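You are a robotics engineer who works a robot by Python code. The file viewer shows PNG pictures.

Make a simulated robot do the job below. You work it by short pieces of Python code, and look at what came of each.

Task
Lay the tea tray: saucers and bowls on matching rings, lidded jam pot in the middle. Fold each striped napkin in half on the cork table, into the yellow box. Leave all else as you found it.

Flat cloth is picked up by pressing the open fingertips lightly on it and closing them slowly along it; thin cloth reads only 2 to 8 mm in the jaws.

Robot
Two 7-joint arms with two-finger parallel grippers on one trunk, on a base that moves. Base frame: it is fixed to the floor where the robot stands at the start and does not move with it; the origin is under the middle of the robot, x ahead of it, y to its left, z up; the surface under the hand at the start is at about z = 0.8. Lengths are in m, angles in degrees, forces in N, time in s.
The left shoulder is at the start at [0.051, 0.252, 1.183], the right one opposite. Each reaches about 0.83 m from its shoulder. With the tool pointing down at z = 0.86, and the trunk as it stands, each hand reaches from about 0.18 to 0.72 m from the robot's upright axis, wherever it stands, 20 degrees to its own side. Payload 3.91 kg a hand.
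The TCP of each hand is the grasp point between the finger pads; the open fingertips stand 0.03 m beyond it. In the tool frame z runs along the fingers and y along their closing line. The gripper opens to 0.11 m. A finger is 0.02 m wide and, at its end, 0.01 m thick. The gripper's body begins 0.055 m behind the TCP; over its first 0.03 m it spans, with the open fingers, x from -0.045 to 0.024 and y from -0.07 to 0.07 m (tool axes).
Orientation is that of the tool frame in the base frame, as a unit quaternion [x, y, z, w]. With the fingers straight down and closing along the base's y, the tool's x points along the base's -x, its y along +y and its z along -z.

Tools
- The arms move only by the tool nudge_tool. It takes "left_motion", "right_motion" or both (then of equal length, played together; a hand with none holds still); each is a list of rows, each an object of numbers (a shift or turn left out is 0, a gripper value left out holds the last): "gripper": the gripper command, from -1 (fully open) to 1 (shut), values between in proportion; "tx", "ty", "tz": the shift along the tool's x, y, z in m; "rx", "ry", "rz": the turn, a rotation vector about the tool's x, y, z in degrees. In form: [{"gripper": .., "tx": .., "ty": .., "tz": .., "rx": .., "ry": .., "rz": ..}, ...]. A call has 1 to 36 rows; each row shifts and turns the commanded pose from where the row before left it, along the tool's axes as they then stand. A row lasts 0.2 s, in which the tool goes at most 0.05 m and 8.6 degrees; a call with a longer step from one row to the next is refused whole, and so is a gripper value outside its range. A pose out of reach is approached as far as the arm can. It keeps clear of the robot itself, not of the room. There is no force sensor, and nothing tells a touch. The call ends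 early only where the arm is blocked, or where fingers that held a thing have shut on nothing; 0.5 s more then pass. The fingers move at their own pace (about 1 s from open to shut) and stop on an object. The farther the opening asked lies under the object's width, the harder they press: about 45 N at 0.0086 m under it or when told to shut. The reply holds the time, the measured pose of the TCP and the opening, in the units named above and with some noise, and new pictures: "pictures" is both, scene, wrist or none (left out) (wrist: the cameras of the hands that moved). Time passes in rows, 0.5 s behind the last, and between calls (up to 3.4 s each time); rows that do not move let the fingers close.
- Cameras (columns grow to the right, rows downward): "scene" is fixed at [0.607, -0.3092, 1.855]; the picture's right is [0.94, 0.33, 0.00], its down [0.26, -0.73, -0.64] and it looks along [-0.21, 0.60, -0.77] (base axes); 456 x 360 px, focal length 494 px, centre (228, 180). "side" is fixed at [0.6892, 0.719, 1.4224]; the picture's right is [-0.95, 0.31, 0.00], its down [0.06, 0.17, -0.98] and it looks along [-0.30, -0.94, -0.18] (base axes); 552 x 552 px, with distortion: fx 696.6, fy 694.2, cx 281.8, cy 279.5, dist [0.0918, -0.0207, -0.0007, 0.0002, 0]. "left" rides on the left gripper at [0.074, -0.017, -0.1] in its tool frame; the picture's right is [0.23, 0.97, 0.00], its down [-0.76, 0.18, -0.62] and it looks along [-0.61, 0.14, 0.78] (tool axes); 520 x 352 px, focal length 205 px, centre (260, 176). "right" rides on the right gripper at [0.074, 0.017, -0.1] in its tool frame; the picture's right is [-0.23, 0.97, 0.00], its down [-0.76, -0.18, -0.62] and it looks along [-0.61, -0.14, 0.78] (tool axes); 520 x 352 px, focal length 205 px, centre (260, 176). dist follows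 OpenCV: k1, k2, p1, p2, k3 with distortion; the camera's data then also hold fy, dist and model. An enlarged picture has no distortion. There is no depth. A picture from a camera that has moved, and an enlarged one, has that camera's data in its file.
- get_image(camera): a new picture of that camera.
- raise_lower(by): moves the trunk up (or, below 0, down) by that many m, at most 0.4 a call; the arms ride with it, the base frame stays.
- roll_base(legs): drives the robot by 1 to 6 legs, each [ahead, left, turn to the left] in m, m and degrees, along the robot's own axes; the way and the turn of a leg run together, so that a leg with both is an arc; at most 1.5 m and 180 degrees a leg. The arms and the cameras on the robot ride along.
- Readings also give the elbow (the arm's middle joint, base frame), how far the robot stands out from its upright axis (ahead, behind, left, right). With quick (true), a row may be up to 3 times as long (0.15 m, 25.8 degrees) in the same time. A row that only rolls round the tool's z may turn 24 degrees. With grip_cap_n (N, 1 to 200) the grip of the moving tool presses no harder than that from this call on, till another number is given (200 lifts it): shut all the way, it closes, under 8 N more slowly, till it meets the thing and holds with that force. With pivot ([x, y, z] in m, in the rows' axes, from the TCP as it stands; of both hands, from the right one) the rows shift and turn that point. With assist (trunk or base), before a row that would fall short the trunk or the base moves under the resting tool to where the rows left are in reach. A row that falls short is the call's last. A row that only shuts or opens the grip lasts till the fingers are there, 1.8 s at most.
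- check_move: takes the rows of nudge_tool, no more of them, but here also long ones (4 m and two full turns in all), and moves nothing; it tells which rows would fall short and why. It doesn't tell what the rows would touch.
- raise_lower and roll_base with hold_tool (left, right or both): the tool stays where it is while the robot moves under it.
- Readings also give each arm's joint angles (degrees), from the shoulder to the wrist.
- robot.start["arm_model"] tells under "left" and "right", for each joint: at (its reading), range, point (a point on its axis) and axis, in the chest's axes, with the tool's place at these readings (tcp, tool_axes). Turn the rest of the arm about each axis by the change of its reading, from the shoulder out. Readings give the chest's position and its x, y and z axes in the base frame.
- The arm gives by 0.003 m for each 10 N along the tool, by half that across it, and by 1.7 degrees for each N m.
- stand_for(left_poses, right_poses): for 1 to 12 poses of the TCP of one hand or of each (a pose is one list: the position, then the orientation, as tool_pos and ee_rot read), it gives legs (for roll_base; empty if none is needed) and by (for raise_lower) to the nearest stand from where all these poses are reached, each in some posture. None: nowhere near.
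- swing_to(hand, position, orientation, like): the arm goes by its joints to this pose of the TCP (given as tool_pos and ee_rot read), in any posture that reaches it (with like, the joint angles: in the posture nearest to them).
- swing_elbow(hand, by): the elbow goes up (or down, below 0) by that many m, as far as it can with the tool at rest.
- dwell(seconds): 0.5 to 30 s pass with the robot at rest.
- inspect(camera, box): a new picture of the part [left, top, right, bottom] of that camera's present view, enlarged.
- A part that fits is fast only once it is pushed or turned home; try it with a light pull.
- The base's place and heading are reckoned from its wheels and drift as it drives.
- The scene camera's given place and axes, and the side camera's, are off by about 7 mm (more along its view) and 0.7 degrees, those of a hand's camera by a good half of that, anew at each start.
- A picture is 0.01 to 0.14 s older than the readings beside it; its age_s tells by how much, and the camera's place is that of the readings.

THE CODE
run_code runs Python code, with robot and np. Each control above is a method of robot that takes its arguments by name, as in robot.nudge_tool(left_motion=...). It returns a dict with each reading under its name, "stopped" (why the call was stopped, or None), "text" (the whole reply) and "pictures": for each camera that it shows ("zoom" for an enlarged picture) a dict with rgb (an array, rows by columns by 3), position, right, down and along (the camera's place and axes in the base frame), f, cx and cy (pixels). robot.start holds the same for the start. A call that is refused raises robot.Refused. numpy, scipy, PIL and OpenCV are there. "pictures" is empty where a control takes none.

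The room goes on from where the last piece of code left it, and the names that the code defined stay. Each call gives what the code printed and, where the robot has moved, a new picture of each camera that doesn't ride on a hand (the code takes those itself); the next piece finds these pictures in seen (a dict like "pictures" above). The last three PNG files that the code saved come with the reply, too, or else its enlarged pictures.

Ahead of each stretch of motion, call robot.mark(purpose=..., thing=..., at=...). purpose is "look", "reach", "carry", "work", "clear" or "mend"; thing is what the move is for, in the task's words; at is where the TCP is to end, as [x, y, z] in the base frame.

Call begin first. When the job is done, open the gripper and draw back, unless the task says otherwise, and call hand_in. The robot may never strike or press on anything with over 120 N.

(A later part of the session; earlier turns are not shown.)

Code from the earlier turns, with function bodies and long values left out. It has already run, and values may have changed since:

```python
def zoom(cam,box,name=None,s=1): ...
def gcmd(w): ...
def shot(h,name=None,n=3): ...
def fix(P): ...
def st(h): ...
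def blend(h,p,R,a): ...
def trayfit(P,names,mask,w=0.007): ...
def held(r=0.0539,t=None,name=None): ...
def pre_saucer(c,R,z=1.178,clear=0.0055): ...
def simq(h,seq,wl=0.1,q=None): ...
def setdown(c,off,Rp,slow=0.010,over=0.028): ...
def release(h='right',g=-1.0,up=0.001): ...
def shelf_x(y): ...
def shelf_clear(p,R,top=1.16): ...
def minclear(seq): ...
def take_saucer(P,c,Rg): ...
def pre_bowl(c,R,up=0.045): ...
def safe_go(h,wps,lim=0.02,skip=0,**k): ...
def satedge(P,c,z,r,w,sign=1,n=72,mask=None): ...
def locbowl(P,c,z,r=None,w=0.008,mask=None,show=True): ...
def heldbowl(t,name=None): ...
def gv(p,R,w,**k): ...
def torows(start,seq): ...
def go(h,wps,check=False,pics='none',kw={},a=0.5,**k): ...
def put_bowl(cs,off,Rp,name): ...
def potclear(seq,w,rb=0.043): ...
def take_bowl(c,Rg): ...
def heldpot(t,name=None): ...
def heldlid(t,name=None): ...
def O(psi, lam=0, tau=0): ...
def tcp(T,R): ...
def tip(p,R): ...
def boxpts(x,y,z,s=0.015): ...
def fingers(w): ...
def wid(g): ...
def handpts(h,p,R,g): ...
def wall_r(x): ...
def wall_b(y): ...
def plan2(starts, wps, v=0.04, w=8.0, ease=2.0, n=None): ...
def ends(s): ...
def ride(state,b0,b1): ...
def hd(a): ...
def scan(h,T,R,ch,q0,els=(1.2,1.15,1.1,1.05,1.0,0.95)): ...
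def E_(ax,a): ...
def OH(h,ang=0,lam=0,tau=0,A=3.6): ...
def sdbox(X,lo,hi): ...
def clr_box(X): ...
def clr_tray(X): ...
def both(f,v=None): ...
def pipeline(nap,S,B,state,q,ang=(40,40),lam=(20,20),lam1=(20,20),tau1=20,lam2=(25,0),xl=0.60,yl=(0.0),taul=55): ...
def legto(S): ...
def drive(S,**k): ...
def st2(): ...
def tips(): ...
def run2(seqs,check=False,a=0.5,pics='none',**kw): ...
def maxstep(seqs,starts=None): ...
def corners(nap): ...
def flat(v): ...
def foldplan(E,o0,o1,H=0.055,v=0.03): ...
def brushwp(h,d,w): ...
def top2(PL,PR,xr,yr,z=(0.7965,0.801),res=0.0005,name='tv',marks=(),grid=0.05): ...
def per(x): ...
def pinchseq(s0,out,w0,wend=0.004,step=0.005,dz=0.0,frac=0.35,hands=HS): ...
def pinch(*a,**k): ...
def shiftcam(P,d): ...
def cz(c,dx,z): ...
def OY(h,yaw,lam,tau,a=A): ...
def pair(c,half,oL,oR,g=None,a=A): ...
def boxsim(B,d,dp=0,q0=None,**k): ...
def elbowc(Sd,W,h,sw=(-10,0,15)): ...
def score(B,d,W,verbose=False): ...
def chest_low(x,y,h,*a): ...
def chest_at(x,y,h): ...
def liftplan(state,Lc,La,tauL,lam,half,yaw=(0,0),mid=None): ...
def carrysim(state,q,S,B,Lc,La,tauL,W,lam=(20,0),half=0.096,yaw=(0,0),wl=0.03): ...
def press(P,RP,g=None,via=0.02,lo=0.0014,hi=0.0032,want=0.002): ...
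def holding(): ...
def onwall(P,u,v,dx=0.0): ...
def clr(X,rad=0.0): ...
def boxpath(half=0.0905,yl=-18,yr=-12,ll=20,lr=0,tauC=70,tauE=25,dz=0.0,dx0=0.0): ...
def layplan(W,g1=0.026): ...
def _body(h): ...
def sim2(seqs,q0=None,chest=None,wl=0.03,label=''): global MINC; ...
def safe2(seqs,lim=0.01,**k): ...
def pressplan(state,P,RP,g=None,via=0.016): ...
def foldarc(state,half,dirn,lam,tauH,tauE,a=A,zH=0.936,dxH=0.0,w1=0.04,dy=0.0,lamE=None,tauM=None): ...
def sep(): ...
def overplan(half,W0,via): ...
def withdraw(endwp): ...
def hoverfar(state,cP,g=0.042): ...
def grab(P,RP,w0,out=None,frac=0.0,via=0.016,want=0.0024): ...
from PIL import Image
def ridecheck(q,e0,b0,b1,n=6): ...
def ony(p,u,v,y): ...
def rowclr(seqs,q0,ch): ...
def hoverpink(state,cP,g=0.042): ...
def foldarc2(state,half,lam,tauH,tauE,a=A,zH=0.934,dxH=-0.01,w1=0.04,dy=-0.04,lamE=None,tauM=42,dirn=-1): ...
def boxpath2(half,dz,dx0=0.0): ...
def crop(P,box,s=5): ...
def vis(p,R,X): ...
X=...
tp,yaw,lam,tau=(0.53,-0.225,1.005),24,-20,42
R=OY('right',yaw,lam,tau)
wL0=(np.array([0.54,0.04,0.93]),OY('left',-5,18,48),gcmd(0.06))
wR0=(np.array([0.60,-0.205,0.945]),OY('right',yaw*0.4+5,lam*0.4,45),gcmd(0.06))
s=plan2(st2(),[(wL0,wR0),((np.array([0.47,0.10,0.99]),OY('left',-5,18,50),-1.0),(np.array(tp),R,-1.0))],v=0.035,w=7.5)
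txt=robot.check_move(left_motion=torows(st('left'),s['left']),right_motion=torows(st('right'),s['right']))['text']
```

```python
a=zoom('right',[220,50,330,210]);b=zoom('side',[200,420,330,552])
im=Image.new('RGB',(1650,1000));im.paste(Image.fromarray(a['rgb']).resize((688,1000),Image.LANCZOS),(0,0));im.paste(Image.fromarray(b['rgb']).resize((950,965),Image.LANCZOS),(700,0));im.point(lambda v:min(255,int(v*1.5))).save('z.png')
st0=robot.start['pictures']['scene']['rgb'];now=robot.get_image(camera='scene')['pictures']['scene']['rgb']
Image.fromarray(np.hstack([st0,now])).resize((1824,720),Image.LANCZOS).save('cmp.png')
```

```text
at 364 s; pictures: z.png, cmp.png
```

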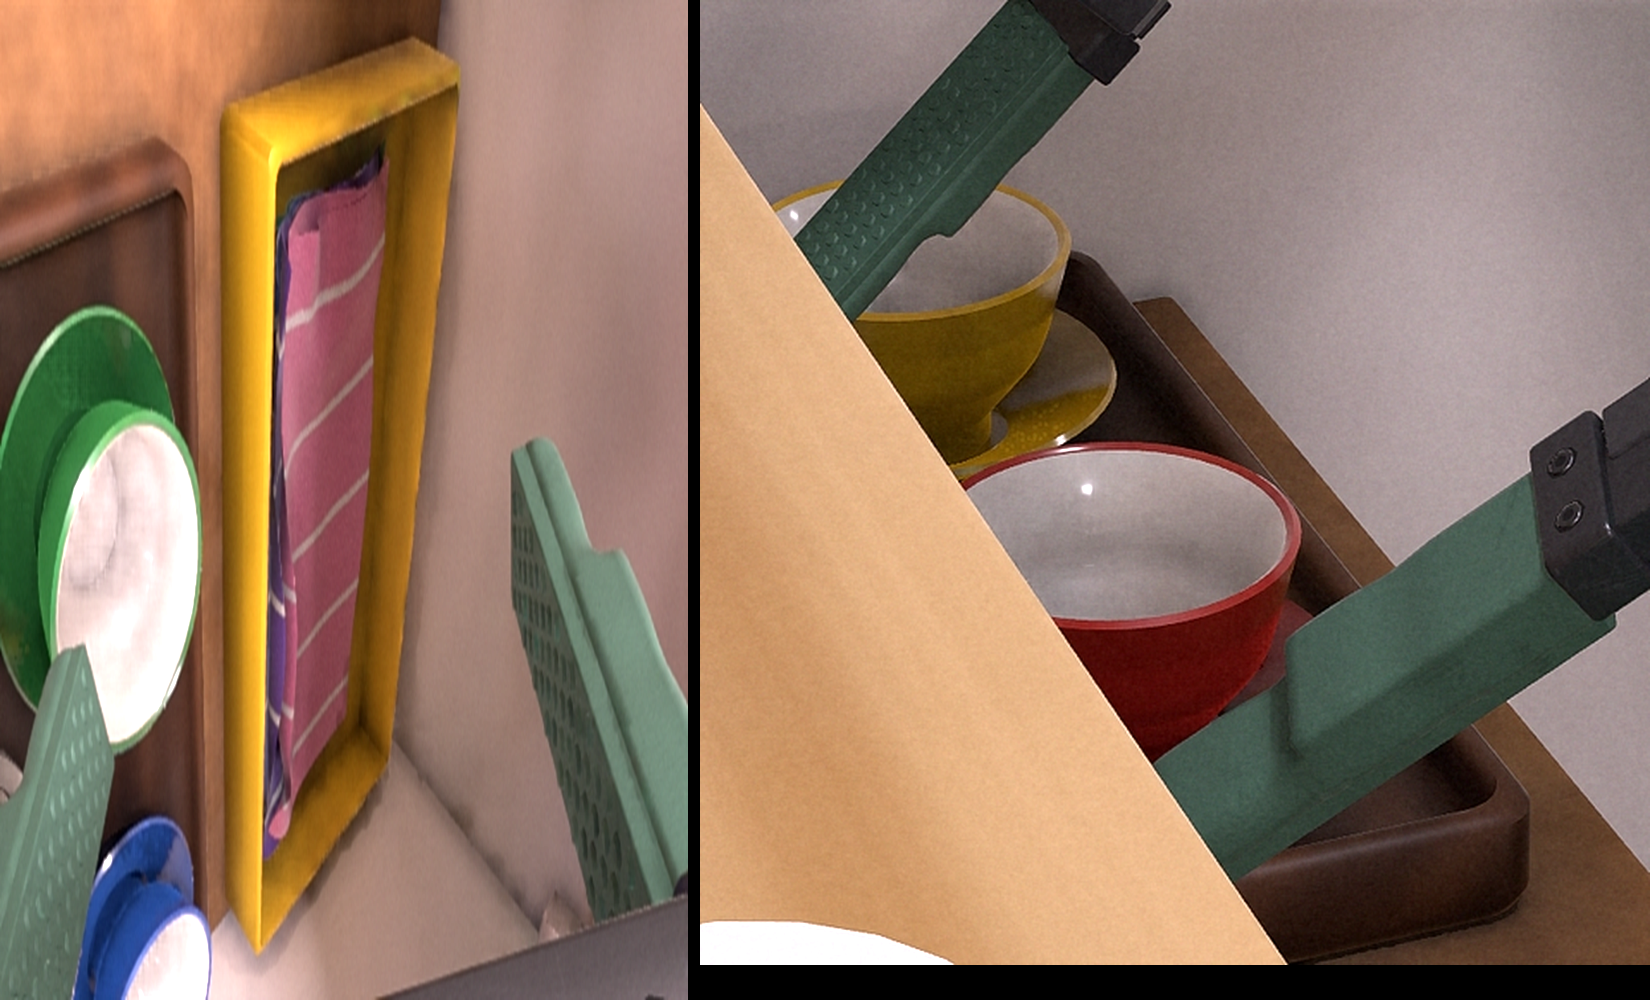

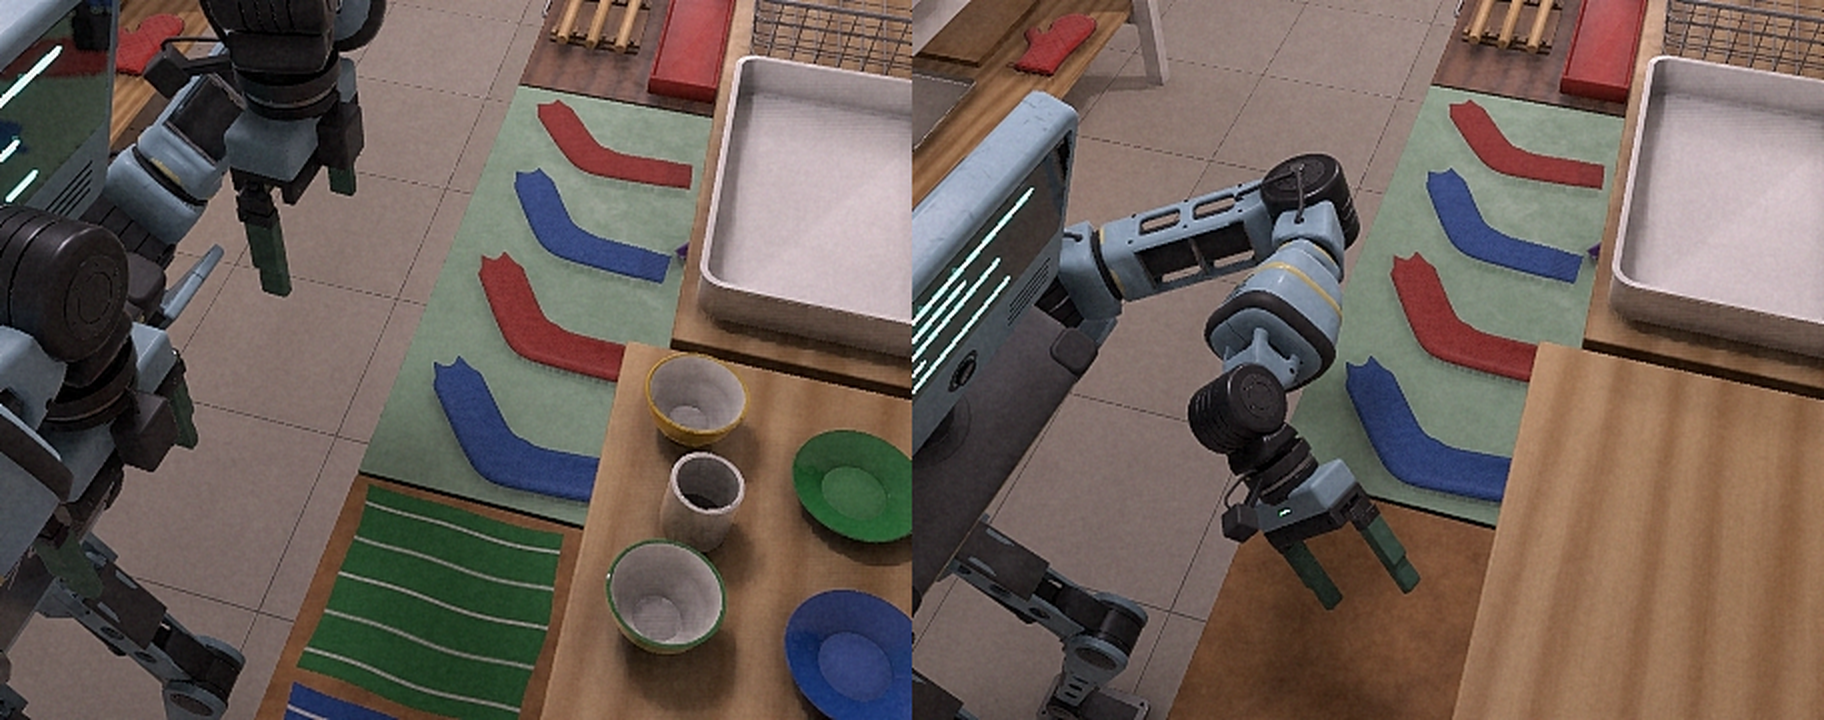

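Request:
hand_in()

```text
Handed in.
```

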